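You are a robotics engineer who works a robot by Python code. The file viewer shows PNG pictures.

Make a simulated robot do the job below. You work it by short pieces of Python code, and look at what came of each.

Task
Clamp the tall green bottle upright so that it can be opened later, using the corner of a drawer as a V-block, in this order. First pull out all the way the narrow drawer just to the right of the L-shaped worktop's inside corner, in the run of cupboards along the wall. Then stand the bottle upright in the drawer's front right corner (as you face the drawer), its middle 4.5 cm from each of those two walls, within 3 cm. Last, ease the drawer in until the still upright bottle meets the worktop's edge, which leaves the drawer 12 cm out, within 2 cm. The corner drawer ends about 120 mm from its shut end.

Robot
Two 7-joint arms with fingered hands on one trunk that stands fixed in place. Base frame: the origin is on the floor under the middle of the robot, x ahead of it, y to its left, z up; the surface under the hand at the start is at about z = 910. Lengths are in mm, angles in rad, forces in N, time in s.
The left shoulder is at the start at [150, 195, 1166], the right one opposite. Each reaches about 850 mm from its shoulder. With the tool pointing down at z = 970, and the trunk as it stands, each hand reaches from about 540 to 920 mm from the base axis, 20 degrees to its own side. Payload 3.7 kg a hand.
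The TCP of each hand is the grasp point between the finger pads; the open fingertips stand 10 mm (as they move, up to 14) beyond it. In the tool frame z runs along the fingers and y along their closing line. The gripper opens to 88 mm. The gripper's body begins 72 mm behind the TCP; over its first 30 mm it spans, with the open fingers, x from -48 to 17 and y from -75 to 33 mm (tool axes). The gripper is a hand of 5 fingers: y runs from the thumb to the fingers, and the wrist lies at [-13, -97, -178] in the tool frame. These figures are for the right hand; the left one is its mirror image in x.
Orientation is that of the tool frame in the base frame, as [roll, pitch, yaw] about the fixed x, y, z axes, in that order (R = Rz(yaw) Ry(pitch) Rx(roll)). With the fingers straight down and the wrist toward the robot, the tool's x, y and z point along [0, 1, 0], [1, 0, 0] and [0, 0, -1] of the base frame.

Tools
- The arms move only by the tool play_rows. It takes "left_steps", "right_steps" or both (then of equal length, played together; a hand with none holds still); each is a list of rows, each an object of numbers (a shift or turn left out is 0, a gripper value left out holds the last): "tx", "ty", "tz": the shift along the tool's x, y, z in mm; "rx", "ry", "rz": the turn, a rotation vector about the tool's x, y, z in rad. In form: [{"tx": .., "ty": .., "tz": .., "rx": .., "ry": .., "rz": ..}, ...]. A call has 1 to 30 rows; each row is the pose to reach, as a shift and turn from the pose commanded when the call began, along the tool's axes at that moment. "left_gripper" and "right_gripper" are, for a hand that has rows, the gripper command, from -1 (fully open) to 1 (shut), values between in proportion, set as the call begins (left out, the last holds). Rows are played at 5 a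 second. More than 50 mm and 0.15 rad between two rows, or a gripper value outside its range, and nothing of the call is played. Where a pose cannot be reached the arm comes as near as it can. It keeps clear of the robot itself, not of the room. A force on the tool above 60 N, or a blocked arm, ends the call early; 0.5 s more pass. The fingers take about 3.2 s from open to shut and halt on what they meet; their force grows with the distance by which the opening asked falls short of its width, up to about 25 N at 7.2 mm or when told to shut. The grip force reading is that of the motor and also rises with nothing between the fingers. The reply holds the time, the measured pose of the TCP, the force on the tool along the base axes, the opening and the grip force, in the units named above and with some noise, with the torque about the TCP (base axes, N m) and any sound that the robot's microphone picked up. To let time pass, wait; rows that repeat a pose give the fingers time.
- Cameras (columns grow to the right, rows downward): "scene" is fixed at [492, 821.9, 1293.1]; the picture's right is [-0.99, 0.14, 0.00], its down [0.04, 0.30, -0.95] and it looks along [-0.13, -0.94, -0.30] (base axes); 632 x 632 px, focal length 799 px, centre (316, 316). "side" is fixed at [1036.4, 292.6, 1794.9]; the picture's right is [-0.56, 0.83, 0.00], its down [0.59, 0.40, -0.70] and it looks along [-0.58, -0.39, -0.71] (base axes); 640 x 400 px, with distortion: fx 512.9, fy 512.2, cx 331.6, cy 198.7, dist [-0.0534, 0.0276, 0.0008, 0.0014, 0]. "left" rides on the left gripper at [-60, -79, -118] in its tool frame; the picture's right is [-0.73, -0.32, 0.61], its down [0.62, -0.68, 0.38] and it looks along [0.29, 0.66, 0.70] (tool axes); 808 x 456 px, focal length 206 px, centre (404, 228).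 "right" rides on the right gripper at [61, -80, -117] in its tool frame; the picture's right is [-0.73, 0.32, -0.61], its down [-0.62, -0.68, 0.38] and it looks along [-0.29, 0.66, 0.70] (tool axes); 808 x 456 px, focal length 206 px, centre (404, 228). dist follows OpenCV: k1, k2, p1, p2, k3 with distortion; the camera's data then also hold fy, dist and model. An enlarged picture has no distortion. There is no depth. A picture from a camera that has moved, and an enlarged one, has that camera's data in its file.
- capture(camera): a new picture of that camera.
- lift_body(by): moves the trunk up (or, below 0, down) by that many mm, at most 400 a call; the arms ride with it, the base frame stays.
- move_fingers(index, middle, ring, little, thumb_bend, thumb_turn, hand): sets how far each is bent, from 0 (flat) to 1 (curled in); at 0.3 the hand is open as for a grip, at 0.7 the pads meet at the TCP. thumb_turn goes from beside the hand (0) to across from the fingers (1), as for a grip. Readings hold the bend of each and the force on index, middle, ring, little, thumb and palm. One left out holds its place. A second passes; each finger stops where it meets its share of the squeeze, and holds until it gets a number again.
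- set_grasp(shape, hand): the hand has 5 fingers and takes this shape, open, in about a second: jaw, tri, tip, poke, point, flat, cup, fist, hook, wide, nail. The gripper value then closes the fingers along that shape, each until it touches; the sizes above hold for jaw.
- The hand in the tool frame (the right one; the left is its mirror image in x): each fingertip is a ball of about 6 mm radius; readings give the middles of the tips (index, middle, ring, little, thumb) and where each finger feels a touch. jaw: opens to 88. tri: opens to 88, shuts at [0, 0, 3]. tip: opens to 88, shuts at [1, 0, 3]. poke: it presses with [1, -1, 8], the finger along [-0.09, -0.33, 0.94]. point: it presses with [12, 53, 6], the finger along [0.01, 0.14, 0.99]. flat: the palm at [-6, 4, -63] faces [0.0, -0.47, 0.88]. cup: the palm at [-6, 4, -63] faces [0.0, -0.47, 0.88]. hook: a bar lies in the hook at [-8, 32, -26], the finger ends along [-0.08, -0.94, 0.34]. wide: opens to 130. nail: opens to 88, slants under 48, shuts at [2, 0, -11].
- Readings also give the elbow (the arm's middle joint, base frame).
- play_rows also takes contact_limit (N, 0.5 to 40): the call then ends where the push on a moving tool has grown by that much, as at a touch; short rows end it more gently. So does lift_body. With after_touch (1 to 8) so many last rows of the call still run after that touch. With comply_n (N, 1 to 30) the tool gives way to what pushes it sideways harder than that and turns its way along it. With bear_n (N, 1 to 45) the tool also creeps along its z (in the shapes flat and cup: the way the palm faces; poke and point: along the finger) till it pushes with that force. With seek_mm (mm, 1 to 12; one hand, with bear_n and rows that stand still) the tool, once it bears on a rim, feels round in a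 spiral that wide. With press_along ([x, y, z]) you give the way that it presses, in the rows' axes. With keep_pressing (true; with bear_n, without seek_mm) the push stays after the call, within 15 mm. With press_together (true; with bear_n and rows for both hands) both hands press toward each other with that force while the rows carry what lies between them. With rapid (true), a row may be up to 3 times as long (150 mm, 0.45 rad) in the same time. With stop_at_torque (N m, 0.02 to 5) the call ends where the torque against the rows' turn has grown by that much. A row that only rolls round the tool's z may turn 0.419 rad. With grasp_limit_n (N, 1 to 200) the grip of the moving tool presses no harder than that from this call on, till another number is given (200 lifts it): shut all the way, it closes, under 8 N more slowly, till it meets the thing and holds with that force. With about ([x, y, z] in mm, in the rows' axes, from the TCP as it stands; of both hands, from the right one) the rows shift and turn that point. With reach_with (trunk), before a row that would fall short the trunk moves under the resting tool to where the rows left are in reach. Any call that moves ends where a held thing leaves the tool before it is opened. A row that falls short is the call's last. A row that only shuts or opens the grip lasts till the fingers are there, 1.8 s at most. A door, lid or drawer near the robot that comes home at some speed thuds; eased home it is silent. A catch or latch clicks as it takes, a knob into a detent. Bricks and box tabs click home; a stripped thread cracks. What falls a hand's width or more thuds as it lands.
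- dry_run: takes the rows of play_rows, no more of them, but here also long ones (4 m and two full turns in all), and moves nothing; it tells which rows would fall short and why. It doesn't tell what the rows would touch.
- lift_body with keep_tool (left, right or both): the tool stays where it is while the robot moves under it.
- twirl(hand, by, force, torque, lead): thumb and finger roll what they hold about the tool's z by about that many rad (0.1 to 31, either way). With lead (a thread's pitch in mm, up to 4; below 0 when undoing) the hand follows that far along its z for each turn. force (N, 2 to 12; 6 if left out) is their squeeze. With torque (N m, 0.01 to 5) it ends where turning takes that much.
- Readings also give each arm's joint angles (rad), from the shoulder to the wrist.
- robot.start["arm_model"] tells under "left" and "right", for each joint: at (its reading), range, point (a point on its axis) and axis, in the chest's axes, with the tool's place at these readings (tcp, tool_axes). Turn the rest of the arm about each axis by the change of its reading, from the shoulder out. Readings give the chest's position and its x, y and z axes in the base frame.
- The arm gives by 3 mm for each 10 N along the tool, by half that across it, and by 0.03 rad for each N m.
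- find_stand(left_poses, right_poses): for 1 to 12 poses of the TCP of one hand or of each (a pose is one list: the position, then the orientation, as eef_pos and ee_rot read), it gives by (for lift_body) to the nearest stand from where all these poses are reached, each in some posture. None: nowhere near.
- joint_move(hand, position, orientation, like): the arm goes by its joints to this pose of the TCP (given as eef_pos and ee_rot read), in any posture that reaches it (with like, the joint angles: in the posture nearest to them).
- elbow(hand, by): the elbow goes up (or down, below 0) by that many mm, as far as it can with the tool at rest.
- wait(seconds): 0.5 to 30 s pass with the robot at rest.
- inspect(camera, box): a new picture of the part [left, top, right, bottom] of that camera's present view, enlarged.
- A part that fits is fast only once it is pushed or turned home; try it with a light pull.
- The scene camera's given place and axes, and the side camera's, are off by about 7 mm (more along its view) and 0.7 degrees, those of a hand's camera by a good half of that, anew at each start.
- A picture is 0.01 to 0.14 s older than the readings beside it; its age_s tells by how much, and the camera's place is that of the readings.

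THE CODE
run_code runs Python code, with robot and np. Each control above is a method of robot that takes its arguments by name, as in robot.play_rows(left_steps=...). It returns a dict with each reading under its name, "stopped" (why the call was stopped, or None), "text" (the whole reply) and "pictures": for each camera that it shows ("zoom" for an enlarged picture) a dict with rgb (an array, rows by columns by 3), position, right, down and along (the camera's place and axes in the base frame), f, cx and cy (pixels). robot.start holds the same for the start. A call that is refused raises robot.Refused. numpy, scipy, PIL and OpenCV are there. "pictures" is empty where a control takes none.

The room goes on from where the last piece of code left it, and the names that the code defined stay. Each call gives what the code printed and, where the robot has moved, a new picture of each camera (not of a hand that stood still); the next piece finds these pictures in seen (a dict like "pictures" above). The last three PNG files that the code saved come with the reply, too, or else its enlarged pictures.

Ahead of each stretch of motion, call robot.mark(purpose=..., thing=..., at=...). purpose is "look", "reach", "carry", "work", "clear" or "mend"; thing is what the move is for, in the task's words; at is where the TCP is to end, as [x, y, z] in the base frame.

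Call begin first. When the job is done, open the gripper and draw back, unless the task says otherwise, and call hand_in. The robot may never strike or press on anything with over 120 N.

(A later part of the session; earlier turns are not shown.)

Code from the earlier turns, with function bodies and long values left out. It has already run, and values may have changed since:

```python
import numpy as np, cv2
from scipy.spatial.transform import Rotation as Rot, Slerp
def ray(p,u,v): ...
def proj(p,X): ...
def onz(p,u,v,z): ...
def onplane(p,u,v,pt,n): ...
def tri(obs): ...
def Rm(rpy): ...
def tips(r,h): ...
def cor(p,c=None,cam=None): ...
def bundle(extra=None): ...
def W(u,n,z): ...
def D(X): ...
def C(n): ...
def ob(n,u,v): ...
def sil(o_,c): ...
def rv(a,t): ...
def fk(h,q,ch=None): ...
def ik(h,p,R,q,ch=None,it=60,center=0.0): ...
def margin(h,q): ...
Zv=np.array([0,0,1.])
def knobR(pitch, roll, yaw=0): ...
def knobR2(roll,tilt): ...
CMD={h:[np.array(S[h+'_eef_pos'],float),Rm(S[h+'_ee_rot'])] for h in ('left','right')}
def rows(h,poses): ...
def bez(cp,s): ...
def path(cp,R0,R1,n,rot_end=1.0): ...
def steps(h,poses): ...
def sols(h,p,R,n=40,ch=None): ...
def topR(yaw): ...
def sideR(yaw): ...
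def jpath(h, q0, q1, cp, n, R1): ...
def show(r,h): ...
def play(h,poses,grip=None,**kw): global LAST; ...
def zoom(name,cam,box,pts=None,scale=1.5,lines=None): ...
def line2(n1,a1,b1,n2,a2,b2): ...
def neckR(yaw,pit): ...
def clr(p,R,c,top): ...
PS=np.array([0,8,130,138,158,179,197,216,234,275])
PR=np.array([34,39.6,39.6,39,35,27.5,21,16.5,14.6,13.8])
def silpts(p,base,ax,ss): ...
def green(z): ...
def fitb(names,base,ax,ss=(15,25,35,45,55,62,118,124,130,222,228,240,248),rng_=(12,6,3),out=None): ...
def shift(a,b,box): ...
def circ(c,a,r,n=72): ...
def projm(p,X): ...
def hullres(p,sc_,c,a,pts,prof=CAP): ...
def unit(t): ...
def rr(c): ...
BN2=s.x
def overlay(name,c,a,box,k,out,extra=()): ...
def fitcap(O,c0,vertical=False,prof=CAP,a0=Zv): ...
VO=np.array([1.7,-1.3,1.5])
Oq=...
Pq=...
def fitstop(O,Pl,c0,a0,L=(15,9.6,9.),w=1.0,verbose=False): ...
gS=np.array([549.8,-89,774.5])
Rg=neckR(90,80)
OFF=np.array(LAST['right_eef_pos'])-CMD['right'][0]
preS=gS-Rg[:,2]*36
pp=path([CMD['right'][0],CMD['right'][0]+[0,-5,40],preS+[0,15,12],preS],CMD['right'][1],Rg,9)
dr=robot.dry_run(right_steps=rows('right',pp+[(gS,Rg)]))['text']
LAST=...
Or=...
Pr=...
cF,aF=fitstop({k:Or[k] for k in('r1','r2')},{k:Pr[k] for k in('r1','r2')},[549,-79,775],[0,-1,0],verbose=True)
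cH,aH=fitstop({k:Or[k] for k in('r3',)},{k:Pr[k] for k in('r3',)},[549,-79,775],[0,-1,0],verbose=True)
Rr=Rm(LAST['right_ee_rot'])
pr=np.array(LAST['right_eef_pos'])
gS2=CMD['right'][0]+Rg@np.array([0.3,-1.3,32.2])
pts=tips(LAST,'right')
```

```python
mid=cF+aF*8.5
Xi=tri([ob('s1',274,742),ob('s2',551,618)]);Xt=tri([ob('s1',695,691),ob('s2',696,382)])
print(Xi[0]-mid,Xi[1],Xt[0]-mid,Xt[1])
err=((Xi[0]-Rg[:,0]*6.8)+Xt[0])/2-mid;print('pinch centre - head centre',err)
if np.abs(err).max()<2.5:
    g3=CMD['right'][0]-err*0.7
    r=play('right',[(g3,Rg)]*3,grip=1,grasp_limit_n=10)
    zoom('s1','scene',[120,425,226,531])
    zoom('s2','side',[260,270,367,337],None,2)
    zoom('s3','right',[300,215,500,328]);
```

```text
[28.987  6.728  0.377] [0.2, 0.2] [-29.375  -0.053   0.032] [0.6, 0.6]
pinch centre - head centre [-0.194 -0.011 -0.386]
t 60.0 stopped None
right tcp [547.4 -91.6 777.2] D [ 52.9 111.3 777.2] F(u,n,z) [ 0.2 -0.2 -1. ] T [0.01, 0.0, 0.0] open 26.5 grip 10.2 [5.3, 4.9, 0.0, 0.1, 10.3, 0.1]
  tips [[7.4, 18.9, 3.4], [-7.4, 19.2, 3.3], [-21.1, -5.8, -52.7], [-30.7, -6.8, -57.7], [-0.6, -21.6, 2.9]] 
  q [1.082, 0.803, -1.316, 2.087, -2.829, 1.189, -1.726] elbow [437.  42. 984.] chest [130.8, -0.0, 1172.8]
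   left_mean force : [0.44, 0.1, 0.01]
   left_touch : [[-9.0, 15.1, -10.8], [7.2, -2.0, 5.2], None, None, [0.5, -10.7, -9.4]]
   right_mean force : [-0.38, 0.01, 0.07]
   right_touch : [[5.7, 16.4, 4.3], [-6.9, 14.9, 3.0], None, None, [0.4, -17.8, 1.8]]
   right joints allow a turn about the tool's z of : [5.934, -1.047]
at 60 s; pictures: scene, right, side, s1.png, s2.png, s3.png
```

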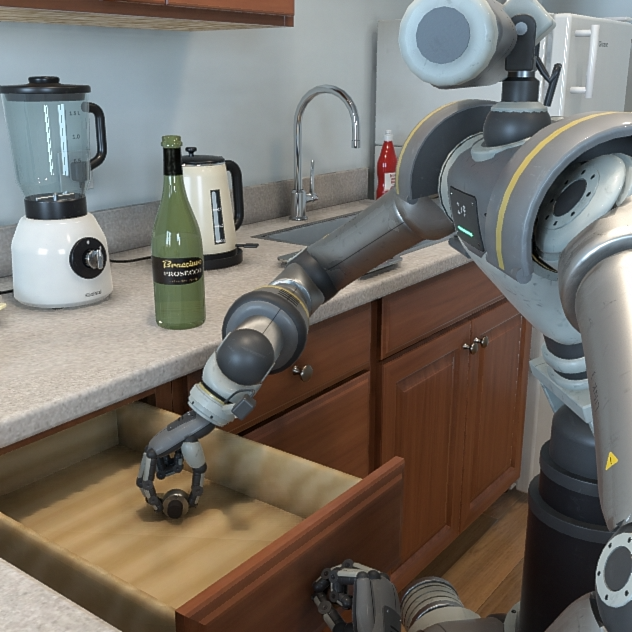

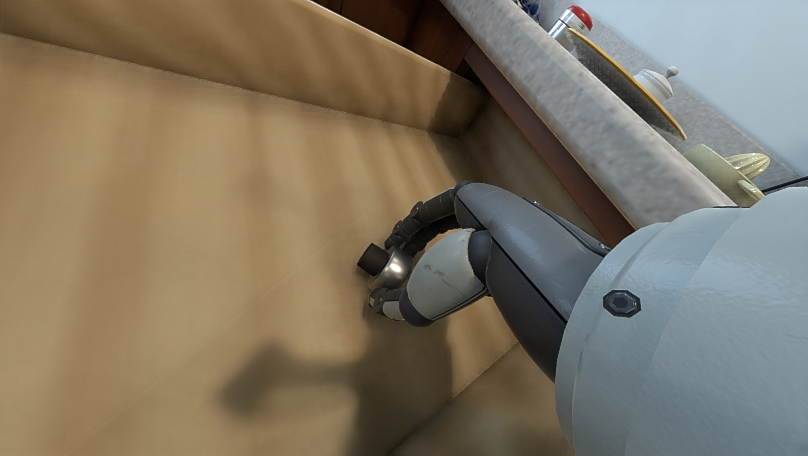

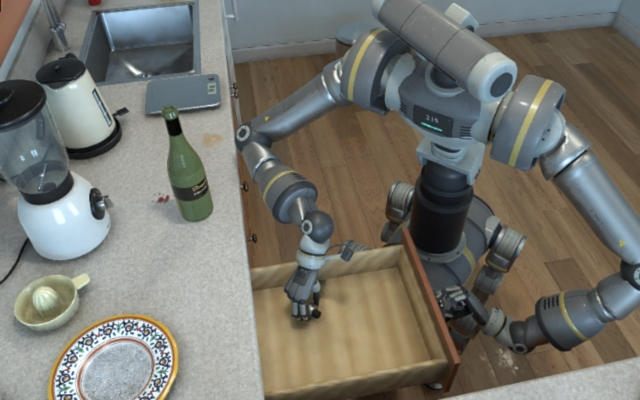

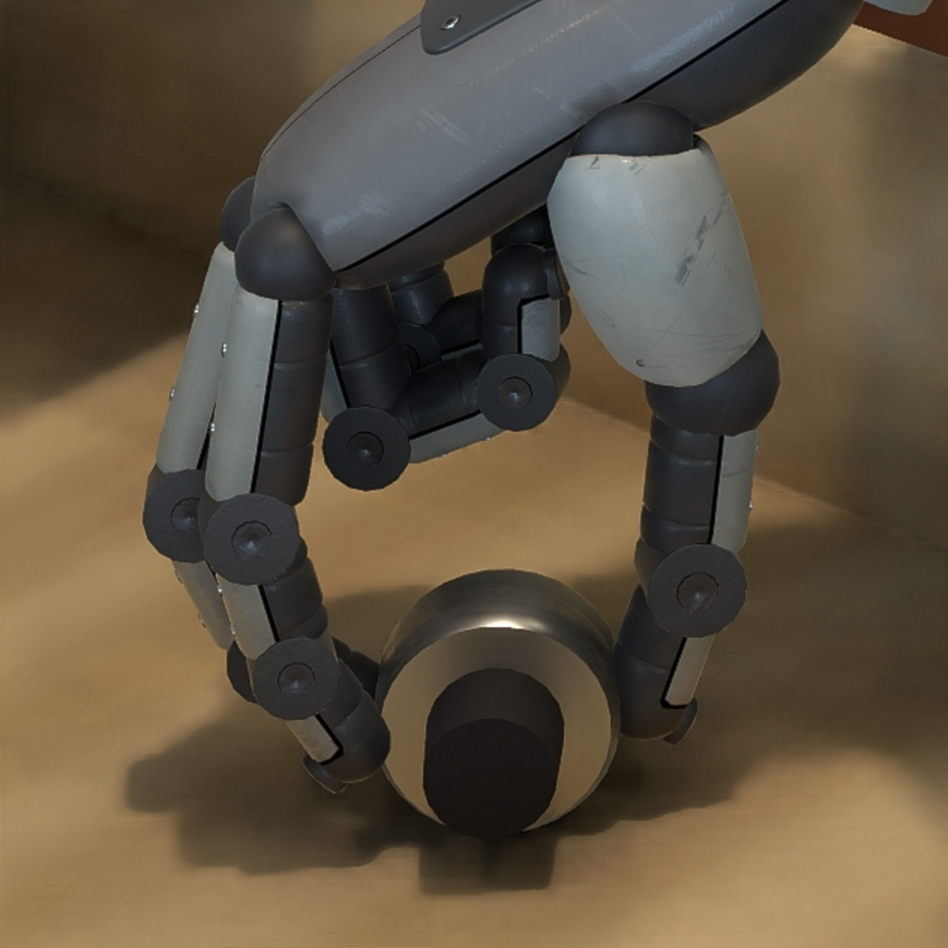

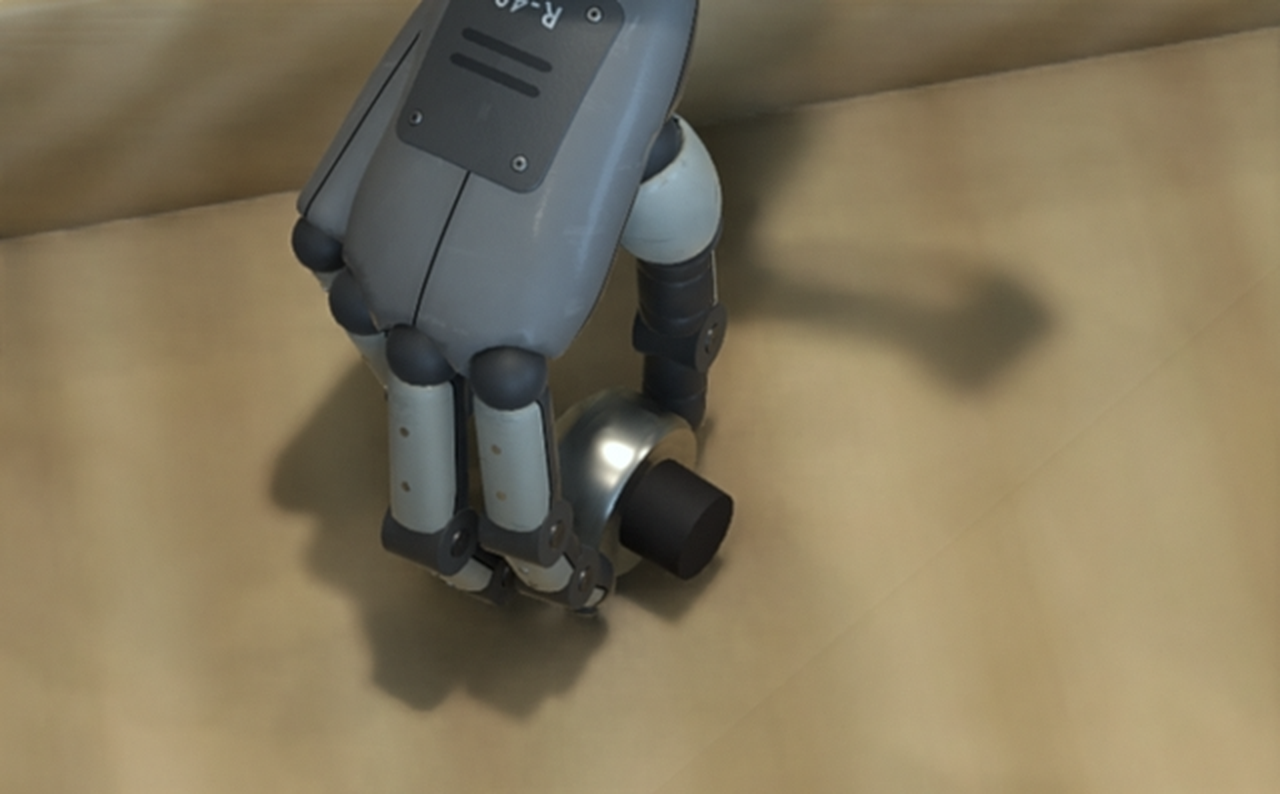

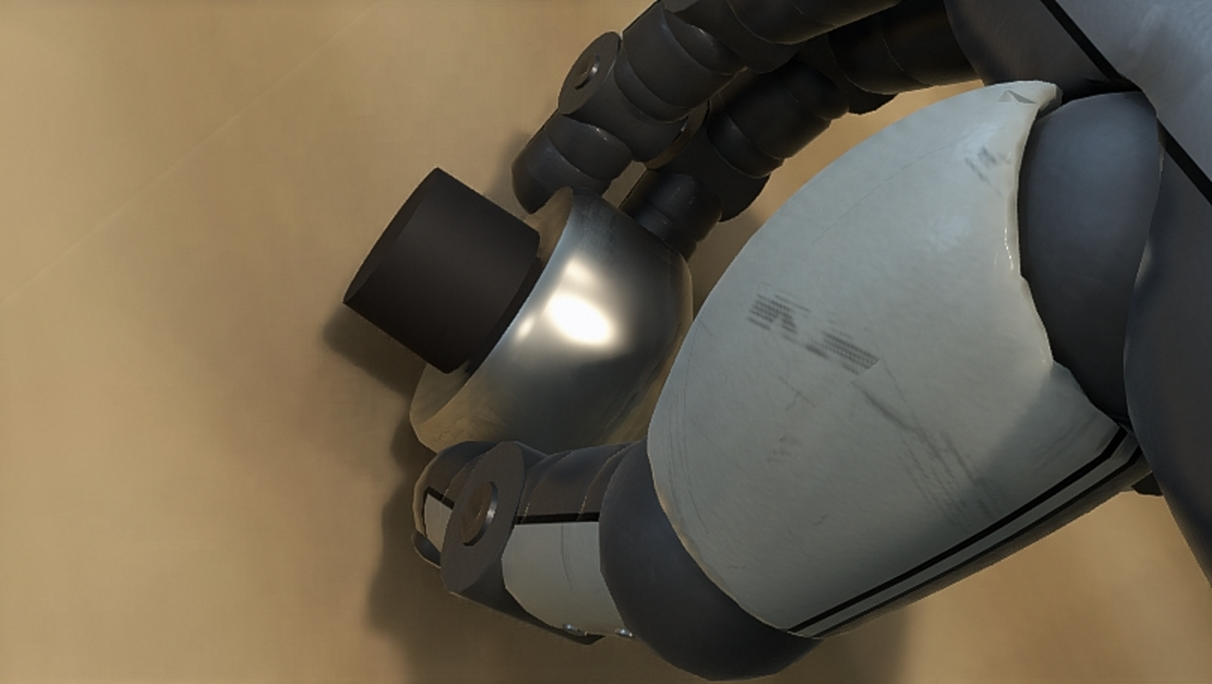

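```python
Rr=Rm(LAST['right_ee_rot']);pr=np.array(LAST['right_eef_pos']);qR=np.array(LAST['right_joint angles'])
RI=neckR(180,172)
plug_t=np.array([0.3,-1,3])+23*(RI.T@-Zv)
pI=np.r_[BN2-VO[:2],1207.6+12]-RI@plug_t;print(pI)
qI,e=ik('right',pI,RI,[1.7,1.87,-1.05,1.95,-0.5,0.73,0.87]);print(qI,e)
def spheres(h,q):
    p,R,ps,_=fk(h,q);sg=1 if h=='right' else -1
    o=[(ps[1]+(ps[3]-ps[1])*t,48) for t in (.4,.6,.8,1)]+[(ps[4]+(ps[5]-ps[4])*t,r) for t,r in ((-.2,45),(.1,50),(.35,62),(.6,58),(1,42))]+[(ps[6],40)]
    o+=[(p+R@(np.array(x)*[sg,1,1]),r) for x,r in (([-13,-40,-105],42),([-13,0,-75],32),([-10,20,-40],28),([0,-25,-35],15),([0,0,0],30),([61,-80,-117],25))]
    return o
def clear(h,q,bot):
    db=dw=1e9
    for c,r in spheres(h,q):
        zz=np.linspace(0,315,30);db=min(db,np.hypot(np.maximum(np.linalg.norm(c[:2]-bot[:2])-np.interp(zz,PS,PR),0),c[2]-bot[2]-zz).min()-r)
        d=D(c);dw=min(dw,np.hypot(max(d[1]+10,0),max(d[2]-914,0))-r)
    return round(db),round(dw)
bot=np.r_[BN2,914]
lift=CMD['right'][0]+Zv*50
ql,e=ik('right',lift,Rg,qR)
pp2,qs=jpath('right',ql,qI,[lift,W(60,135,1050),W(120,90,1290),W(240,-90,1330),pI],28,RI)
for (p,R),q in list(zip(pp2,qs))[1::2]: print(D(p).round(),q.round(2),clear('right',q,bot))
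pp1=path([CMD['right'][0],lift],Rg,Rg,5)
print(steps('right',pp1+pp2));print(robot.dry_run(right_steps=rows('right',pp1[-1:]+pp2+[(pI-Zv*27,RI)]))['text'])
```

```text
[ 536.464 -419.277 1243.315]
[ 1.789  1.909 -1.122  1.981 -0.414  0.667  0.722] 4.41296549773894e-05
[ 51. 113. 837.] [ 1.17  0.84 -1.27  2.2  -2.7   1.29 -1.71] (86, 46)
[ 52. 115. 861.] [ 1.21  0.88 -1.25  2.24 -2.61  1.26 -1.62] (83, 59)
[ 55. 117. 900.] [ 1.28  0.95 -1.21  2.3  -2.47  1.23 -1.48] (78, 66)
[ 62. 116. 952.] [ 1.36  1.04 -1.17  2.35 -2.29  1.18 -1.28] (79, 79)
[  72.  111. 1013.] [ 1.47  1.14 -1.11  2.4  -2.07  1.12 -1.05] (87, 110)
[  88.   99. 1080.] [ 1.58  1.27 -1.05  2.41 -1.83  1.05 -0.79] (103, 153)
[ 111.   78. 1146.] [ 1.69  1.4  -0.99  2.39 -1.57  0.98 -0.51] (112, 200)
[ 140.   47. 1206.] [ 1.77  1.53 -0.96  2.33 -1.31  0.91 -0.24] (91, 224)
[ 175.    7. 1251.] [ 1.82  1.64 -0.95  2.24 -1.07  0.84  0.02] (60, 237)
[ 212.  -36. 1276.] [ 1.84  1.73 -0.97  2.14 -0.85  0.79  0.26] (56, 247)
[ 247.  -74. 1279.] [ 1.83  1.8  -1.02  2.05 -0.67  0.74  0.45] (39, 255)
[ 274.  -99. 1266.] [ 1.81  1.86 -1.07  2.   -0.53  0.7   0.6 ] (9, 263)
[ 289. -110. 1250.] [ 1.8   1.9  -1.11  1.98 -0.44  0.67  0.69] (-9, 267)
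[ 293. -112. 1243.] [ 1.79  1.91 -1.12  1.98 -0.41  0.67  0.72] (-16, 260)
(np.float64(36.89991267496414), 0.2562721294412192)
right hand would fall short: row 21, 22, 23, 24, 25, 26, 27, 28, 29, 30 (row 21: joint 7 at its end (1 is at the shoulder); short by 12.0 mm and 2.234 rad; another posture of the arm reaches the last pose; with reach_with the robot looks for a place from which the rows are in reach)
right fingertips at the last pose, as now bent (base frame): [[540.0, -402.0, 1207.0], [541.0, -402.0, 1222.0], [487.0, -427.0, 1244.0], [484.0, -428.0, 1254.0], [540.0, -443.0, 1215.0]]
at 60 s; pictures: scene, side
```

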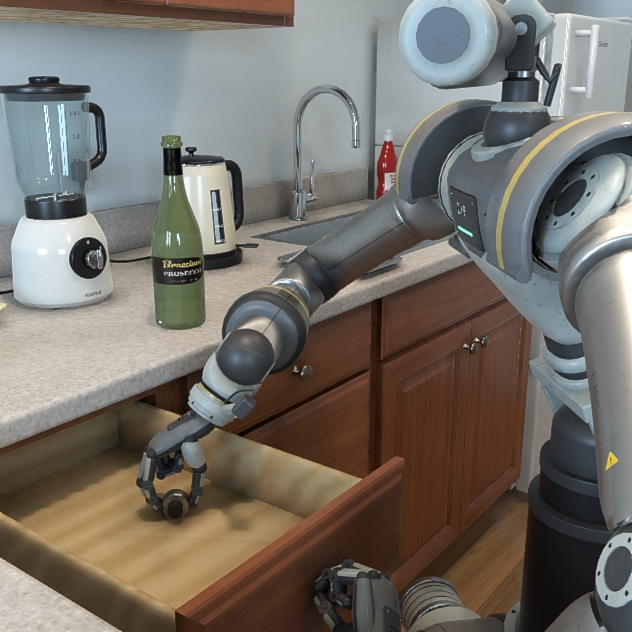

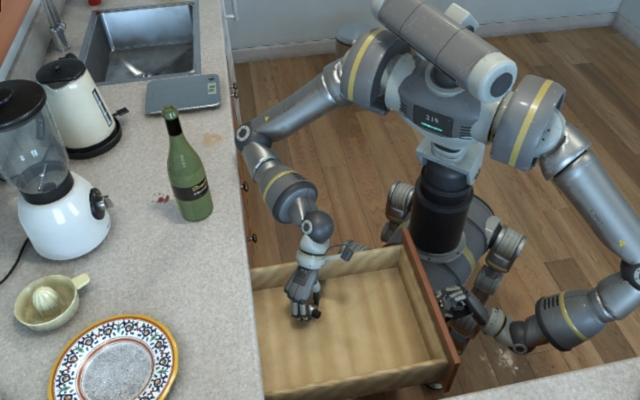

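```python
def sim(h,q,pp,bot,center=0.02,skip=4):
    mb=mw=1e9;me=0;mm=9
    for i,(p,R) in enumerate(pp):
        q,e=ik(h,p,R,q,it=22,center=center);b,w=clear(h,q,bot);me=max(me,e);mw=min(mw,w);mm=min(mm,margin(h,q).min())
        if i<len(pp)-skip: mb=min(mb,b)
    return q,round(me,3),mb,mw,round(mm,2)
for yaw in (60,75,90,105,120,135,150,165,180):
    RI=neckR(yaw,172);pI=np.r_[BN2-VO[:2],1207.6+12]-RI@plug_t
    pp2=path([lift,W(60,135,1050),W(120,90,1290),W(240,-90,1330),pI],Rg,RI,26)
    print(yaw,sim('right',ql,pp2,bot,skip=6),robot.dry_run(right_steps=rows('right',pp1[-1:]+pp2+[(pI-Zv*27,RI)]))['text'].split('\n')[0][:220])
```

```text
60 (array([ 2.948,  0.672, -2.566,  1.938, -2.108,  2.007, -2.528]), np.float64(0.086), 42, 44, np.float64(0.0)) right hand would fall short: row 19, 20, 21, 22, 23, 24, 25, 26, 27, 28 (row 19: joint 1, 6 at its end (1 is at the shoulder); short by 17.0 mm and 0.052 rad; another posture of the arm reaches the last pose; with reach_
75 (array([ 2.966,  0.88 , -2.474,  2.131, -2.354,  2.007, -2.691]), np.float64(0.015), 48, 44, np.float64(0.0)) right hand would fall short: row 21, 22 (row 21: joint 1, 6 at its end (1 is at the shoulder); short by 27.0 mm and 0.07 rad; another posture of the arm reaches the last pose; with reach_with the robot looks for a place 
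90 (array([ 2.808,  1.165, -2.164,  2.293, -2.613,  1.937, -2.991]), np.float64(0.0), 49, 44, np.float64(0.0)) every row is in reach
105 (array([ 2.967,  1.346, -2.285,  2.406, -2.635,  1.665, -3.002]), np.float64(0.129), 49, 44, np.float64(0.0)) right hand would fall short: row 23, 24, 25, 26, 27, 28 (row 23: joint 1, 7 at its end (1 is at the shoulder); short by 19.0 mm and 0.052 rad; another posture of the arm reaches the last pose; with reach_with the robot l
120 (array([ 2.755,  1.582, -1.921,  2.449, -2.574,  1.375, -3.002]), np.float64(0.4), 50, 44, np.float64(0.0)) right hand would fall short: row 21, 22, 23, 24, 25, 26, 27, 28 (row 21: joint 1, 7 at its end (1 is at the shoulder); short by 17.0 mm and 0.035 rad; another posture of the arm reaches the last pose; with reach_with the
135 (array([ 1.041,  2.133, -0.497,  2.421, -2.662,  0.623, -2.971]), np.float64(0.58), 47, 44, np.float64(0.0)) right hand would fall short: row 20, 21, 22, 23, 24, 25, 26, 27, 28 (row 20: joint 1, 7 at its end (1 is at the shoulder); short by 25.0 mm and 0.07 rad; another posture of the arm reaches the last pose; with reach_with 
150 (array([ 1.157,  2.19 , -0.687,  2.321, -2.75 ,  0.164, -2.979]), np.float64(0.807), 59, 44, np.float64(0.0)) right hand would fall short: row 14, 15, 19, 20, 21, 22, 23, 24, 25, 26, 27, 28 (row 14: joint 4 at its end (1 is at the shoulder); short by 41.0 mm and 0.122 rad; another posture of the arm reaches the last pose; with r
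165 (array([ 2.967,  1.856, -1.937,  2.152, -1.484,  0.836, -3.002]), np.float64(1.579), 63, 44, np.float64(0.0)) right hand would fall short: row 11, 12, 13, 14, 15, 16, 17, 18, 19, 20, 21, 22, 23, 24, 25, 26, 27, 28 (row 11: joint 4 at its end (1 is at the shoulder); short by 12.0 mm and 0.035 rad; another posture of the arm reach
180 (array([ 2.967,  1.918, -2.085,  2.067, -1.281,  0.874, -3.002]), np.float64(1.967), 68, 44, np.float64(0.0)) right hand would fall short: row 10, 11, 12, 13, 14, 15, 16, 17, 18, 19, 20, 21, 22, 23, 24, 25, 26, 27, 28 (row 10: joint 4 at its end (1 is at the shoulder); short by 6.0 mm and 0.017 rad; another posture of the arm re
at 60 s; pictures: scene, side
```

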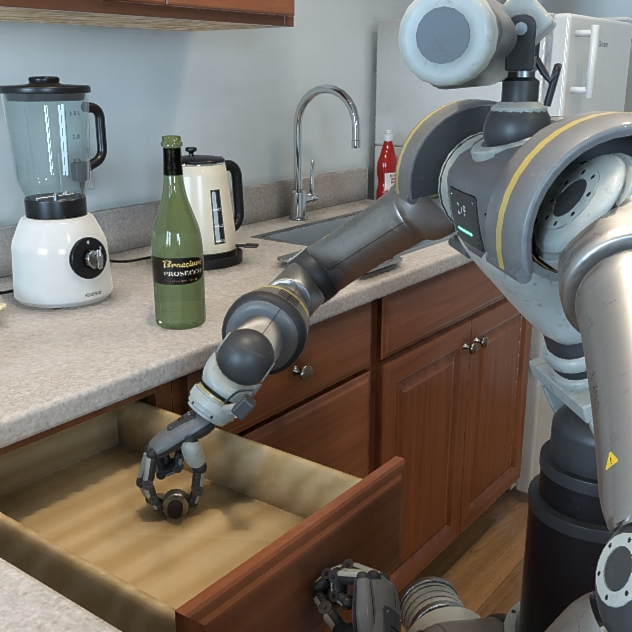

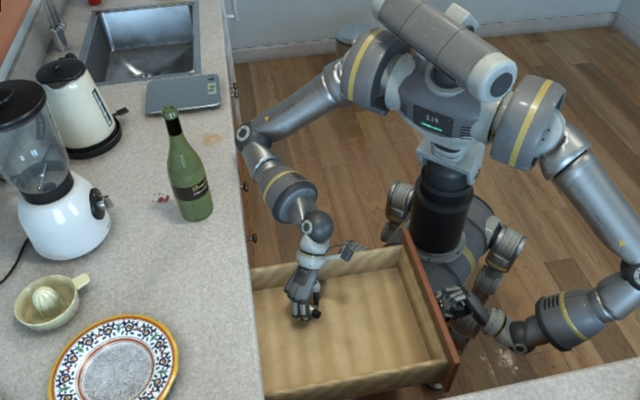

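```python
RI=neckR(180,172);pI=np.r_[BN2-VO[:2],1207.6+12]-RI@plug_t
dense,qs=jpath('right',ql,qI,[lift,W(60,135,1050),W(120,90,1290),W(240,-90,1335),pI],200,RI)
dense=[(CMD['right'][0]+Zv*d,Rg) for d in np.linspace(0,50,21)]+dense
def retime(dense,vmax=36,wmax=0.14,ramp=3):
    d=np.r_[0,np.cumsum([max(np.linalg.norm(a[0]-b[0])/vmax,Rot.from_matrix(a[1].T@b[1]).magnitude()/wmax)+1e-9 for a,b in zip(dense,dense[1:])])]
    n=int(np.ceil(d[-1]+ramp));v=np.minimum(1,np.minimum(np.arange(1,n+1),np.arange(n,0,-1))/(ramp+1));s=np.minimum(np.cumsum(v)/v.sum()*d[-1],d[-1])
    sl=Slerp(d,Rot.from_matrix([x[1] for x in dense]));Pn=np.array([x[0] for x in dense])
    return [(np.array([np.interp(t,d,Pn[:,k]) for k in range(3)]),sl(t).as_matrix()) for t in s]
cut=21+96
A1=retime(dense[:cut+1]);A2=retime(dense[cut:],ramp=5)
print(len(A1),len(A2),steps('right',A1),D(A1[-1][0]),sim('right',qR,A1+A2,bot,center=0.02,skip=9))
dr=robot.dry_run(right_steps=rows('right',A1))['text'];print(dr)
if dr.startswith('every'):
    robot.mark(purpose='mend',thing='stopper of the tall green bottle',at=[float(x) for x in pI-Zv*26])
    r=play('right',A1)
    print(robot.dry_run(right_steps=rows('right',A2+[(pI-Zv*27,RI)]))['text'])
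    print(sim('right',np.array(r['right_joint angles']),A2,bot,skip=9))
    zoom('t3','right',[300,215,500,328]);
```

```text
16 24 (np.float64(29.226696970557036), 0.13909368505384812) [ 105.67    83.092 1134.092] (array([ 1.452,  1.986, -0.915,  1.981, -0.124,  0.625,  0.473]), np.float64(0.0), 56, 30, np.float64(0.05))
every row is in reach
right fingertips at the last pose, as now bent (base frame): [[548.0, -155.0, 1123.0], [536.0, -154.0, 1114.0], [495.0, -195.0, 1138.0], [486.0, -199.0, 1135.0], [520.0, -140.0, 1150.0]]
t 63.6 stopped None
right tcp [ 531.9 -150.7 1134.3] D [ 105.7   80.6 1134.3] F(u,n,z) [ 0.5 -0.5  0.2] T [-0.05, -0.01, 0.03] open 26.2 grip 9.9 [5.4, 4.7, 0.1, 0.1, 10.1, 0.0]
  tips [[7.4, 18.9, 3.4], [-7.4, 17.9, 2.5], [-21.4, -4.3, -55.2], [-30.7, -3.9, -59.2], [-0.6, -21.6, 2.9]] 
  q [1.229, 1.269, -0.504, 2.398, -1.658, 1.152, -0.588] elbow [ 556.   25. 1115.] chest [130.2, 0.1, 1172.8]
   left_touch : [[-8.8, 16.0, -11.0], [7.1, -2.4, 4.8], None, None, [0.0, -10.8, -9.3]]
   right_touch : [[6.5, 16.2, 4.0], [-7.0, 14.9, 3.8], None, None, [1.9, -17.8, 2.4]]
   right joints allow a turn about the tool's z of : [4.538, -0.524]
every row is in reach
right fingertips at the last pose, as now bent (base frame): [[540.0, -402.0, 1207.0], [541.0, -403.0, 1222.0], [486.0, -426.0, 1245.0], [483.0, -425.0, 1255.0], [540.0, -443.0, 1216.0]]
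(array([ 1.409,  1.997, -0.892,  1.98 , -0.081,  0.623,  0.436]), np.float64(0.0), 56, 157, np.float64(0.12))
at 64 s; pictures: scene, right, side, t3.png
```

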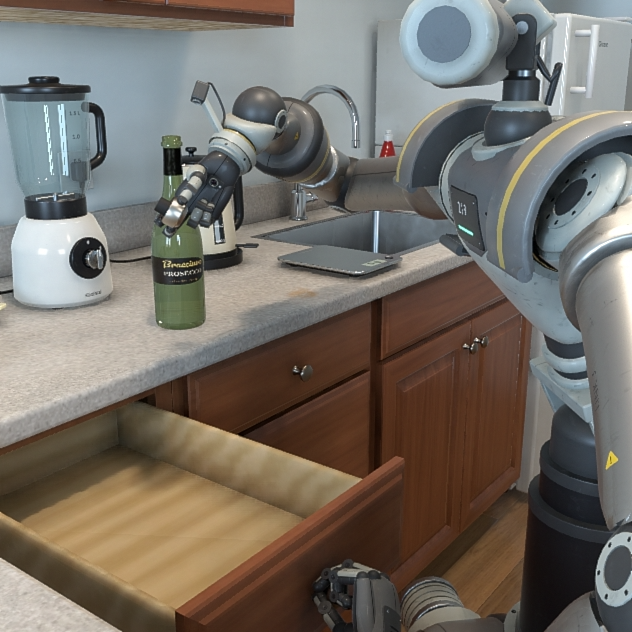

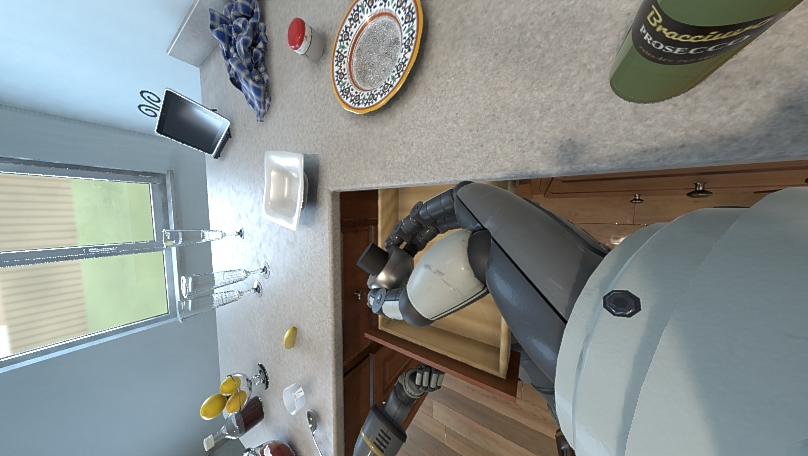

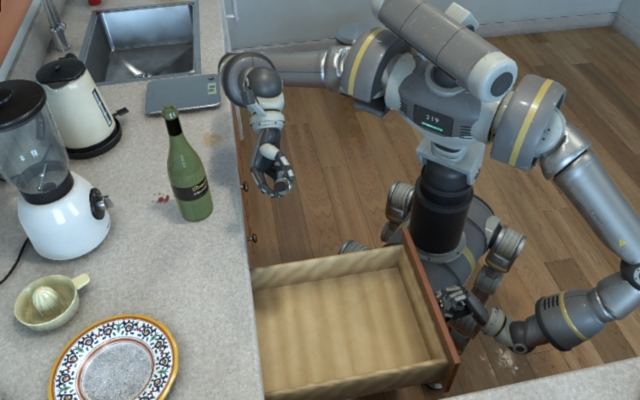

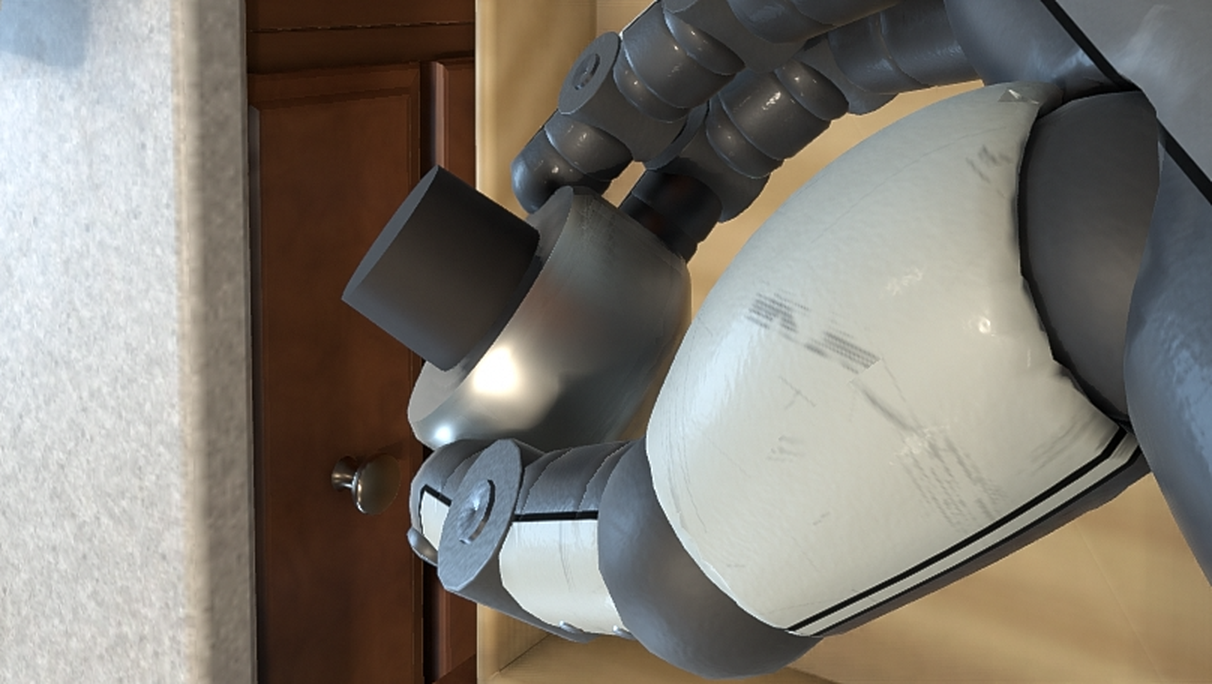

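```python
print([round((p+R@plug_t)[2]) for p,R in A2[-10:]])
r=play('right',A2)
zoom('u1','scene',[120,75,226,181])
zoom('u2','side',[112,70,219,137],None,2)
zoom('u3','right',[270,195,470,308]);
```

```text
[1268, 1266, 1263, 1257, 1249, 1241, 1233, 1226, 1222, 1220]
t 68.7 stopped None
right tcp [ 536.  -421.4 1242.8] D [ 294.8 -113.1 1242.8] F(u,n,z) [-0.6  0.2 -0.5] T [0.02, 0.02, 0.0] open 26.2 grip 9.8 [5.6, 4.7, 0.0, 0.0, 10.2, 0.0]
  tips [[7.4, 18.9, 3.4], [-7.4, 17.9, 2.5], [-21.4, -4.3, -55.2], [-30.7, -3.9, -59.2], [0.7, -22.1, 3.4]] 
  q [1.396, 2.002, -0.888, 1.97, -0.065, 0.635, 0.422] elbow [ 694.  166. 1243.] chest [130.2, 0.0, 1172.8]
   left_touch : [[-8.6, 16.1, -10.7], [7.6, -2.3, 5.6], None, None, [-0.3, -10.5, -9.1]]
   right_touch : [[6.3, 16.3, 3.6], [-6.5, 14.8, 3.2], None, None, [0.2, -17.9, 2.4]]
   right joints allow a turn about the tool's z of : [1.047, -3.316]
at 69 s; pictures: scene, right, side, u1.png, u2.png, u3.png
```

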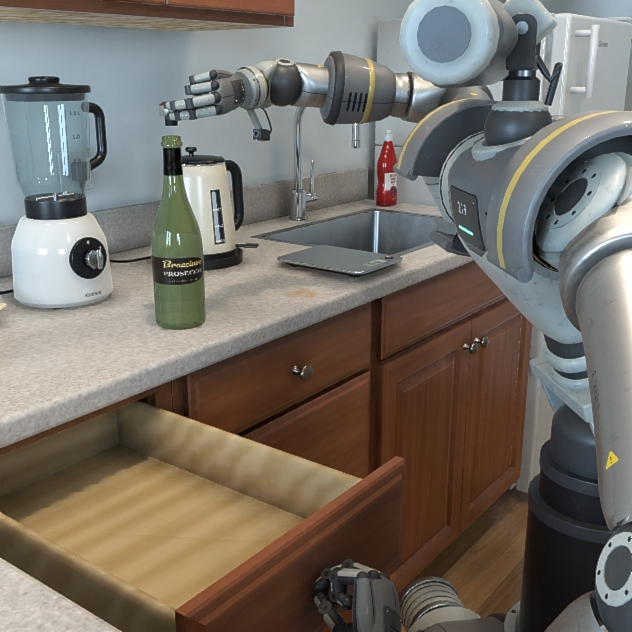

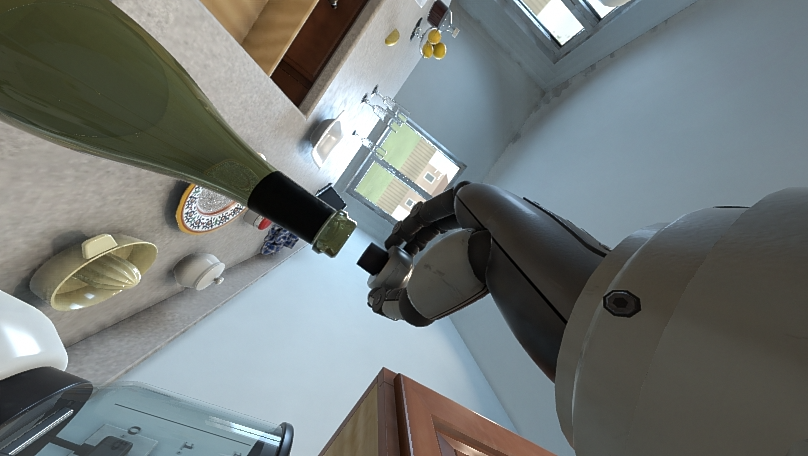

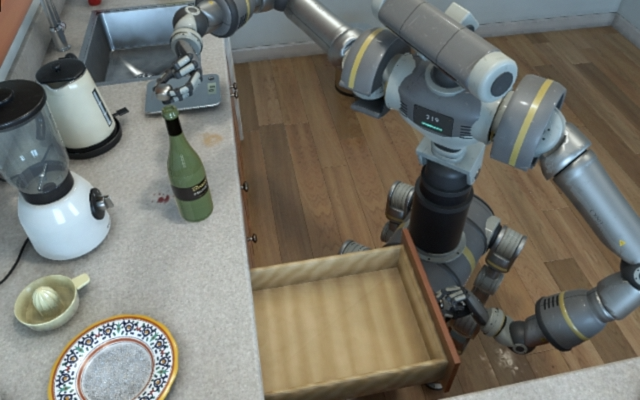

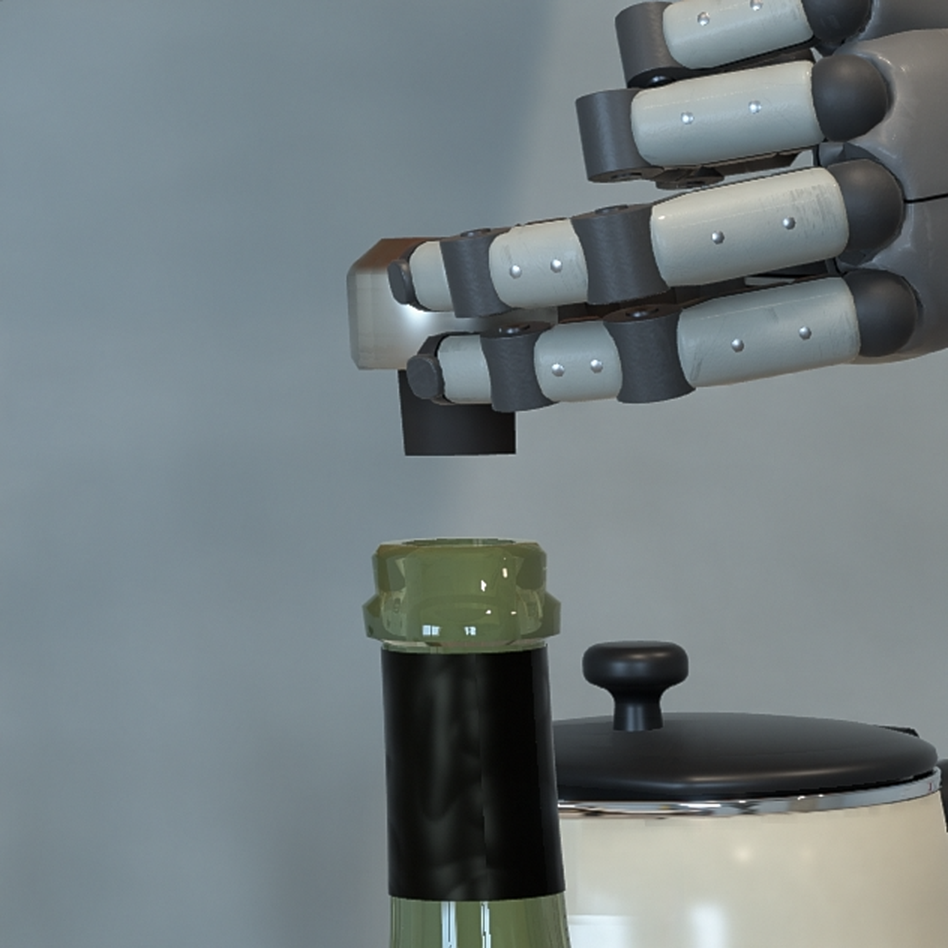

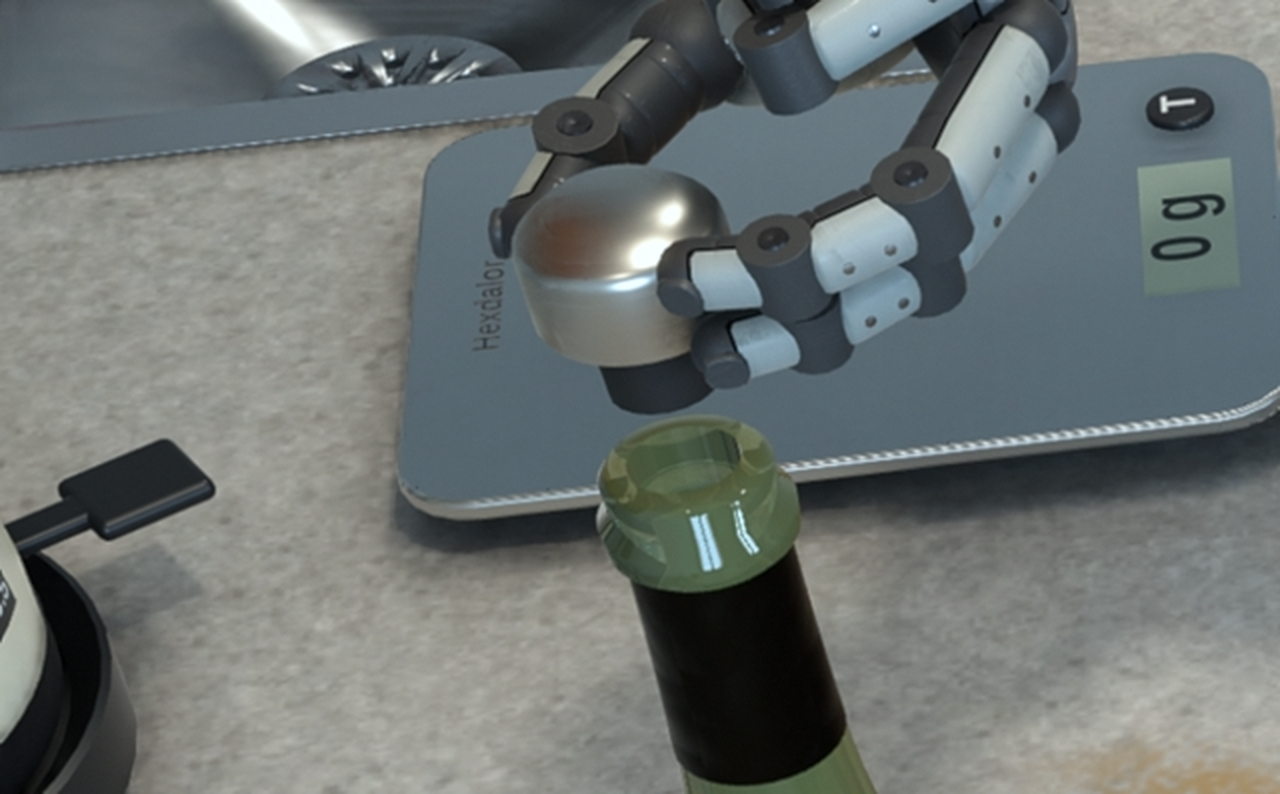

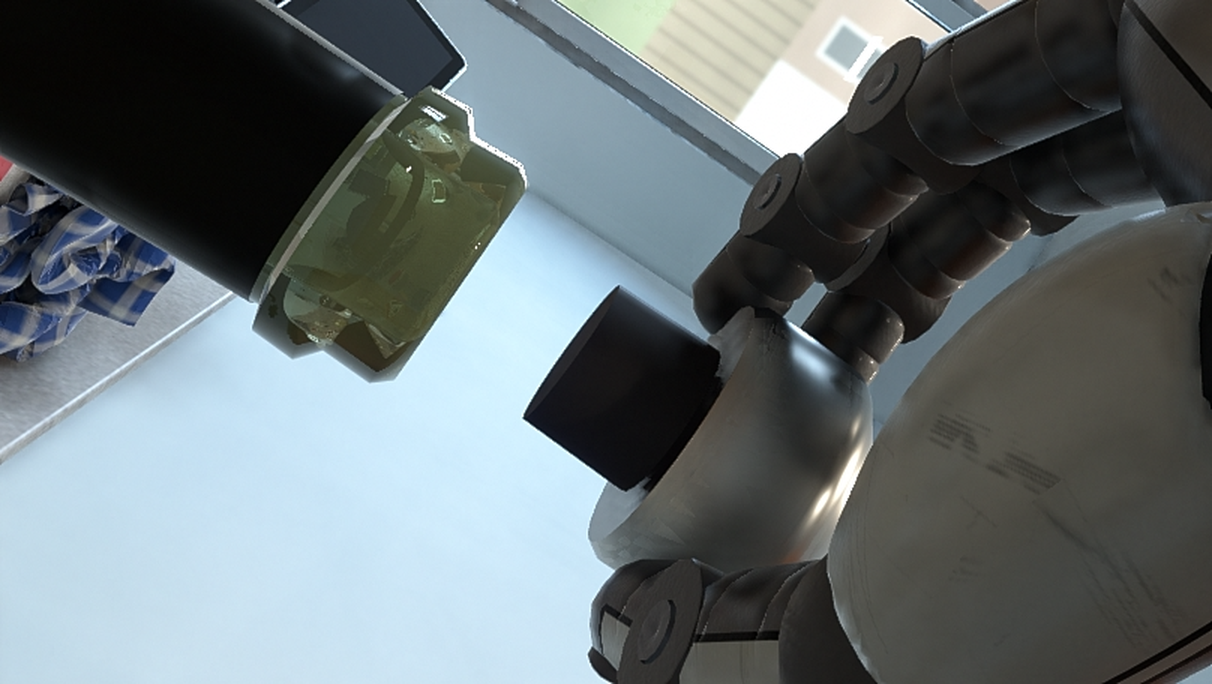

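```python
def offs(n,plug,neck):
    pm=np.mean([sil(ob(n,*q),BN2)[0] for q in plug]);nm=np.mean([sil(ob(n,*q),BN2)[0] for q in neck])
    o=C(n)['position'];h=BN2-o[:2];h/=np.linalg.norm(h)
    print(n,[np.round(sil(ob(n,*q),BN2),1) for q in plug+neck]);return np.array([h[1],-h[0]]),pm-nm
E=[offs('u1',[(405,454),(515,452)],[(381,660),(548,660),(372,560),(547,558)]),
   offs('u2',[(606,385),(716,375)],[(633,590),(796,553),(673,740),(843,712)]),
   offs('u3',[(620,286),(524,416)],[(400,95),(250,300),(518,163),(370,381)])]
A_=np.array([e[0] for e in E]);b_=np.array([e[1] for e in E]);dxy=np.linalg.lstsq(A_,b_,rcond=None)[0];print(A_,b_,'plug-neck',dxy,A_@dxy-b_)
print(offs('u1',[(398,372),(515,412)],[(405,454),(515,452)]),offs('u3',[(718,350),(626,490)],[(620,286),(524,416)]))
print(offs('u2',[(514,258),(727,228)],[(606,385),(716,375)]))
```

```text
u1 [array([  -8.2, 1221.9]), array([   9.9, 1221.9]), array([ -14.2, 1188.2]), array([  13.5, 1187.7]), array([ -14.7, 1204.7]), array([  14.2, 1204.5])]
u2 [array([  -8.3, 1225.4]), array([   9.2, 1222.8]), array([ -13.5, 1184.8]), array([  14.2, 1185. ]), array([ -14.2, 1152.6]), array([  14.9, 1150.4])]
u3 [array([ -11.5, 1218.1]), array([   6.4, 1217.2]), array([ -15.8, 1186.2]), array([  11. , 1186.1]), array([ -16.8, 1200.8]), array([  11.7, 1201.1])]
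[[-0.999 -0.039]
 [-0.82   0.572]
 [ 0.488 -0.873]] [ 1.082  0.07  -0.107] plug-neck [-0.905 -0.627] [-0.153  0.313  0.212]
u1 [array([  -8.6, 1235.2]), array([  10.2, 1228.4]), array([  -8.2, 1221.9]), array([   9.9, 1221.9])]
u3 [array([ -11.5, 1231.8]), array([   7.4, 1231.5]), array([ -11.5, 1218.1]), array([   6.4, 1217.2])]
(array([-0.999, -0.039]), np.float64(-0.012989705232758553)) (array([ 0.488, -0.873]), np.float64(0.5115554601579042))
u2 [array([ -16.6, 1252.4]), array([  17. , 1249.9]), array([  -8.3, 1225.4]), array([   9.2, 1222.8])]
(array([-0.82 ,  0.572]), np.float64(-0.2164917207853989))
at 69 s; pictures: none, as the robot has not moved
```

```python
p0=CMD['right'][0]+np.array([0.9,0.6,0]);z0m=LAST['right_eef_pos'][2];pIns=p0.copy()
ds=[2,6,9.5,12]+list(np.arange(13.5,32,1.5))
r=play('right',[(p0-Zv*d,RI) for d in ds],contact_limit=6)
print('went down',z0m-r['right_eef_pos'][2])
zoom('u1','scene',[120,75,226,181])
zoom('u3','right',[270,195,470,308]);
```

```text
t 72.9 stopped stopped in row 17 (right hand): the force on the tool changed by as much as was asked; the commanded pose now lies on the row's line, as far along as the tool got
right tcp [ 537.3 -420.4 1215.2] D [ 293.2 -113.3 1215.2] F(u,n,z) [-0.8 -0.1  3.6] T [-0.03, -0.01, -0.02] open 25.8 grip 10.1 [5.5, 4.7, 0.0, 0.0, 10.2, 0.1]
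  tips [[7.4, 18.9, 3.4], [-6.9, 17.8, 3.9], [-21.2, -4.3, -55.4], [-30.7, -3.9, -59.2], [0.0, -22.5, 2.0]] 
  q [1.443, 1.995, -0.998, 2.0, -0.037, 0.607, 0.328] elbow [ 694.  166. 1232.] chest [130.0, 0.2, 1172.8]
   left_touch : [[-9.4, 16.1, -12.2], [6.9, -2.6, 4.8], None, None, [0.0, -10.9, -9.0]]
   right_touch : [[5.1, 15.5, 3.9], [-6.6, 13.9, 2.9], None, None, [-0.8, -17.8, 2.4]]
   right joints allow a turn about the tool's z of : [1.222, -2.967]
   stopped in row 17 (right hand) : the force on the tool changed by as much as was asked; the commanded pose now lies on the row's line, as far along as the tool got
went down 27.59999999999991
at 73 s; pictures: scene, right, side, u1.png, u3.png
```

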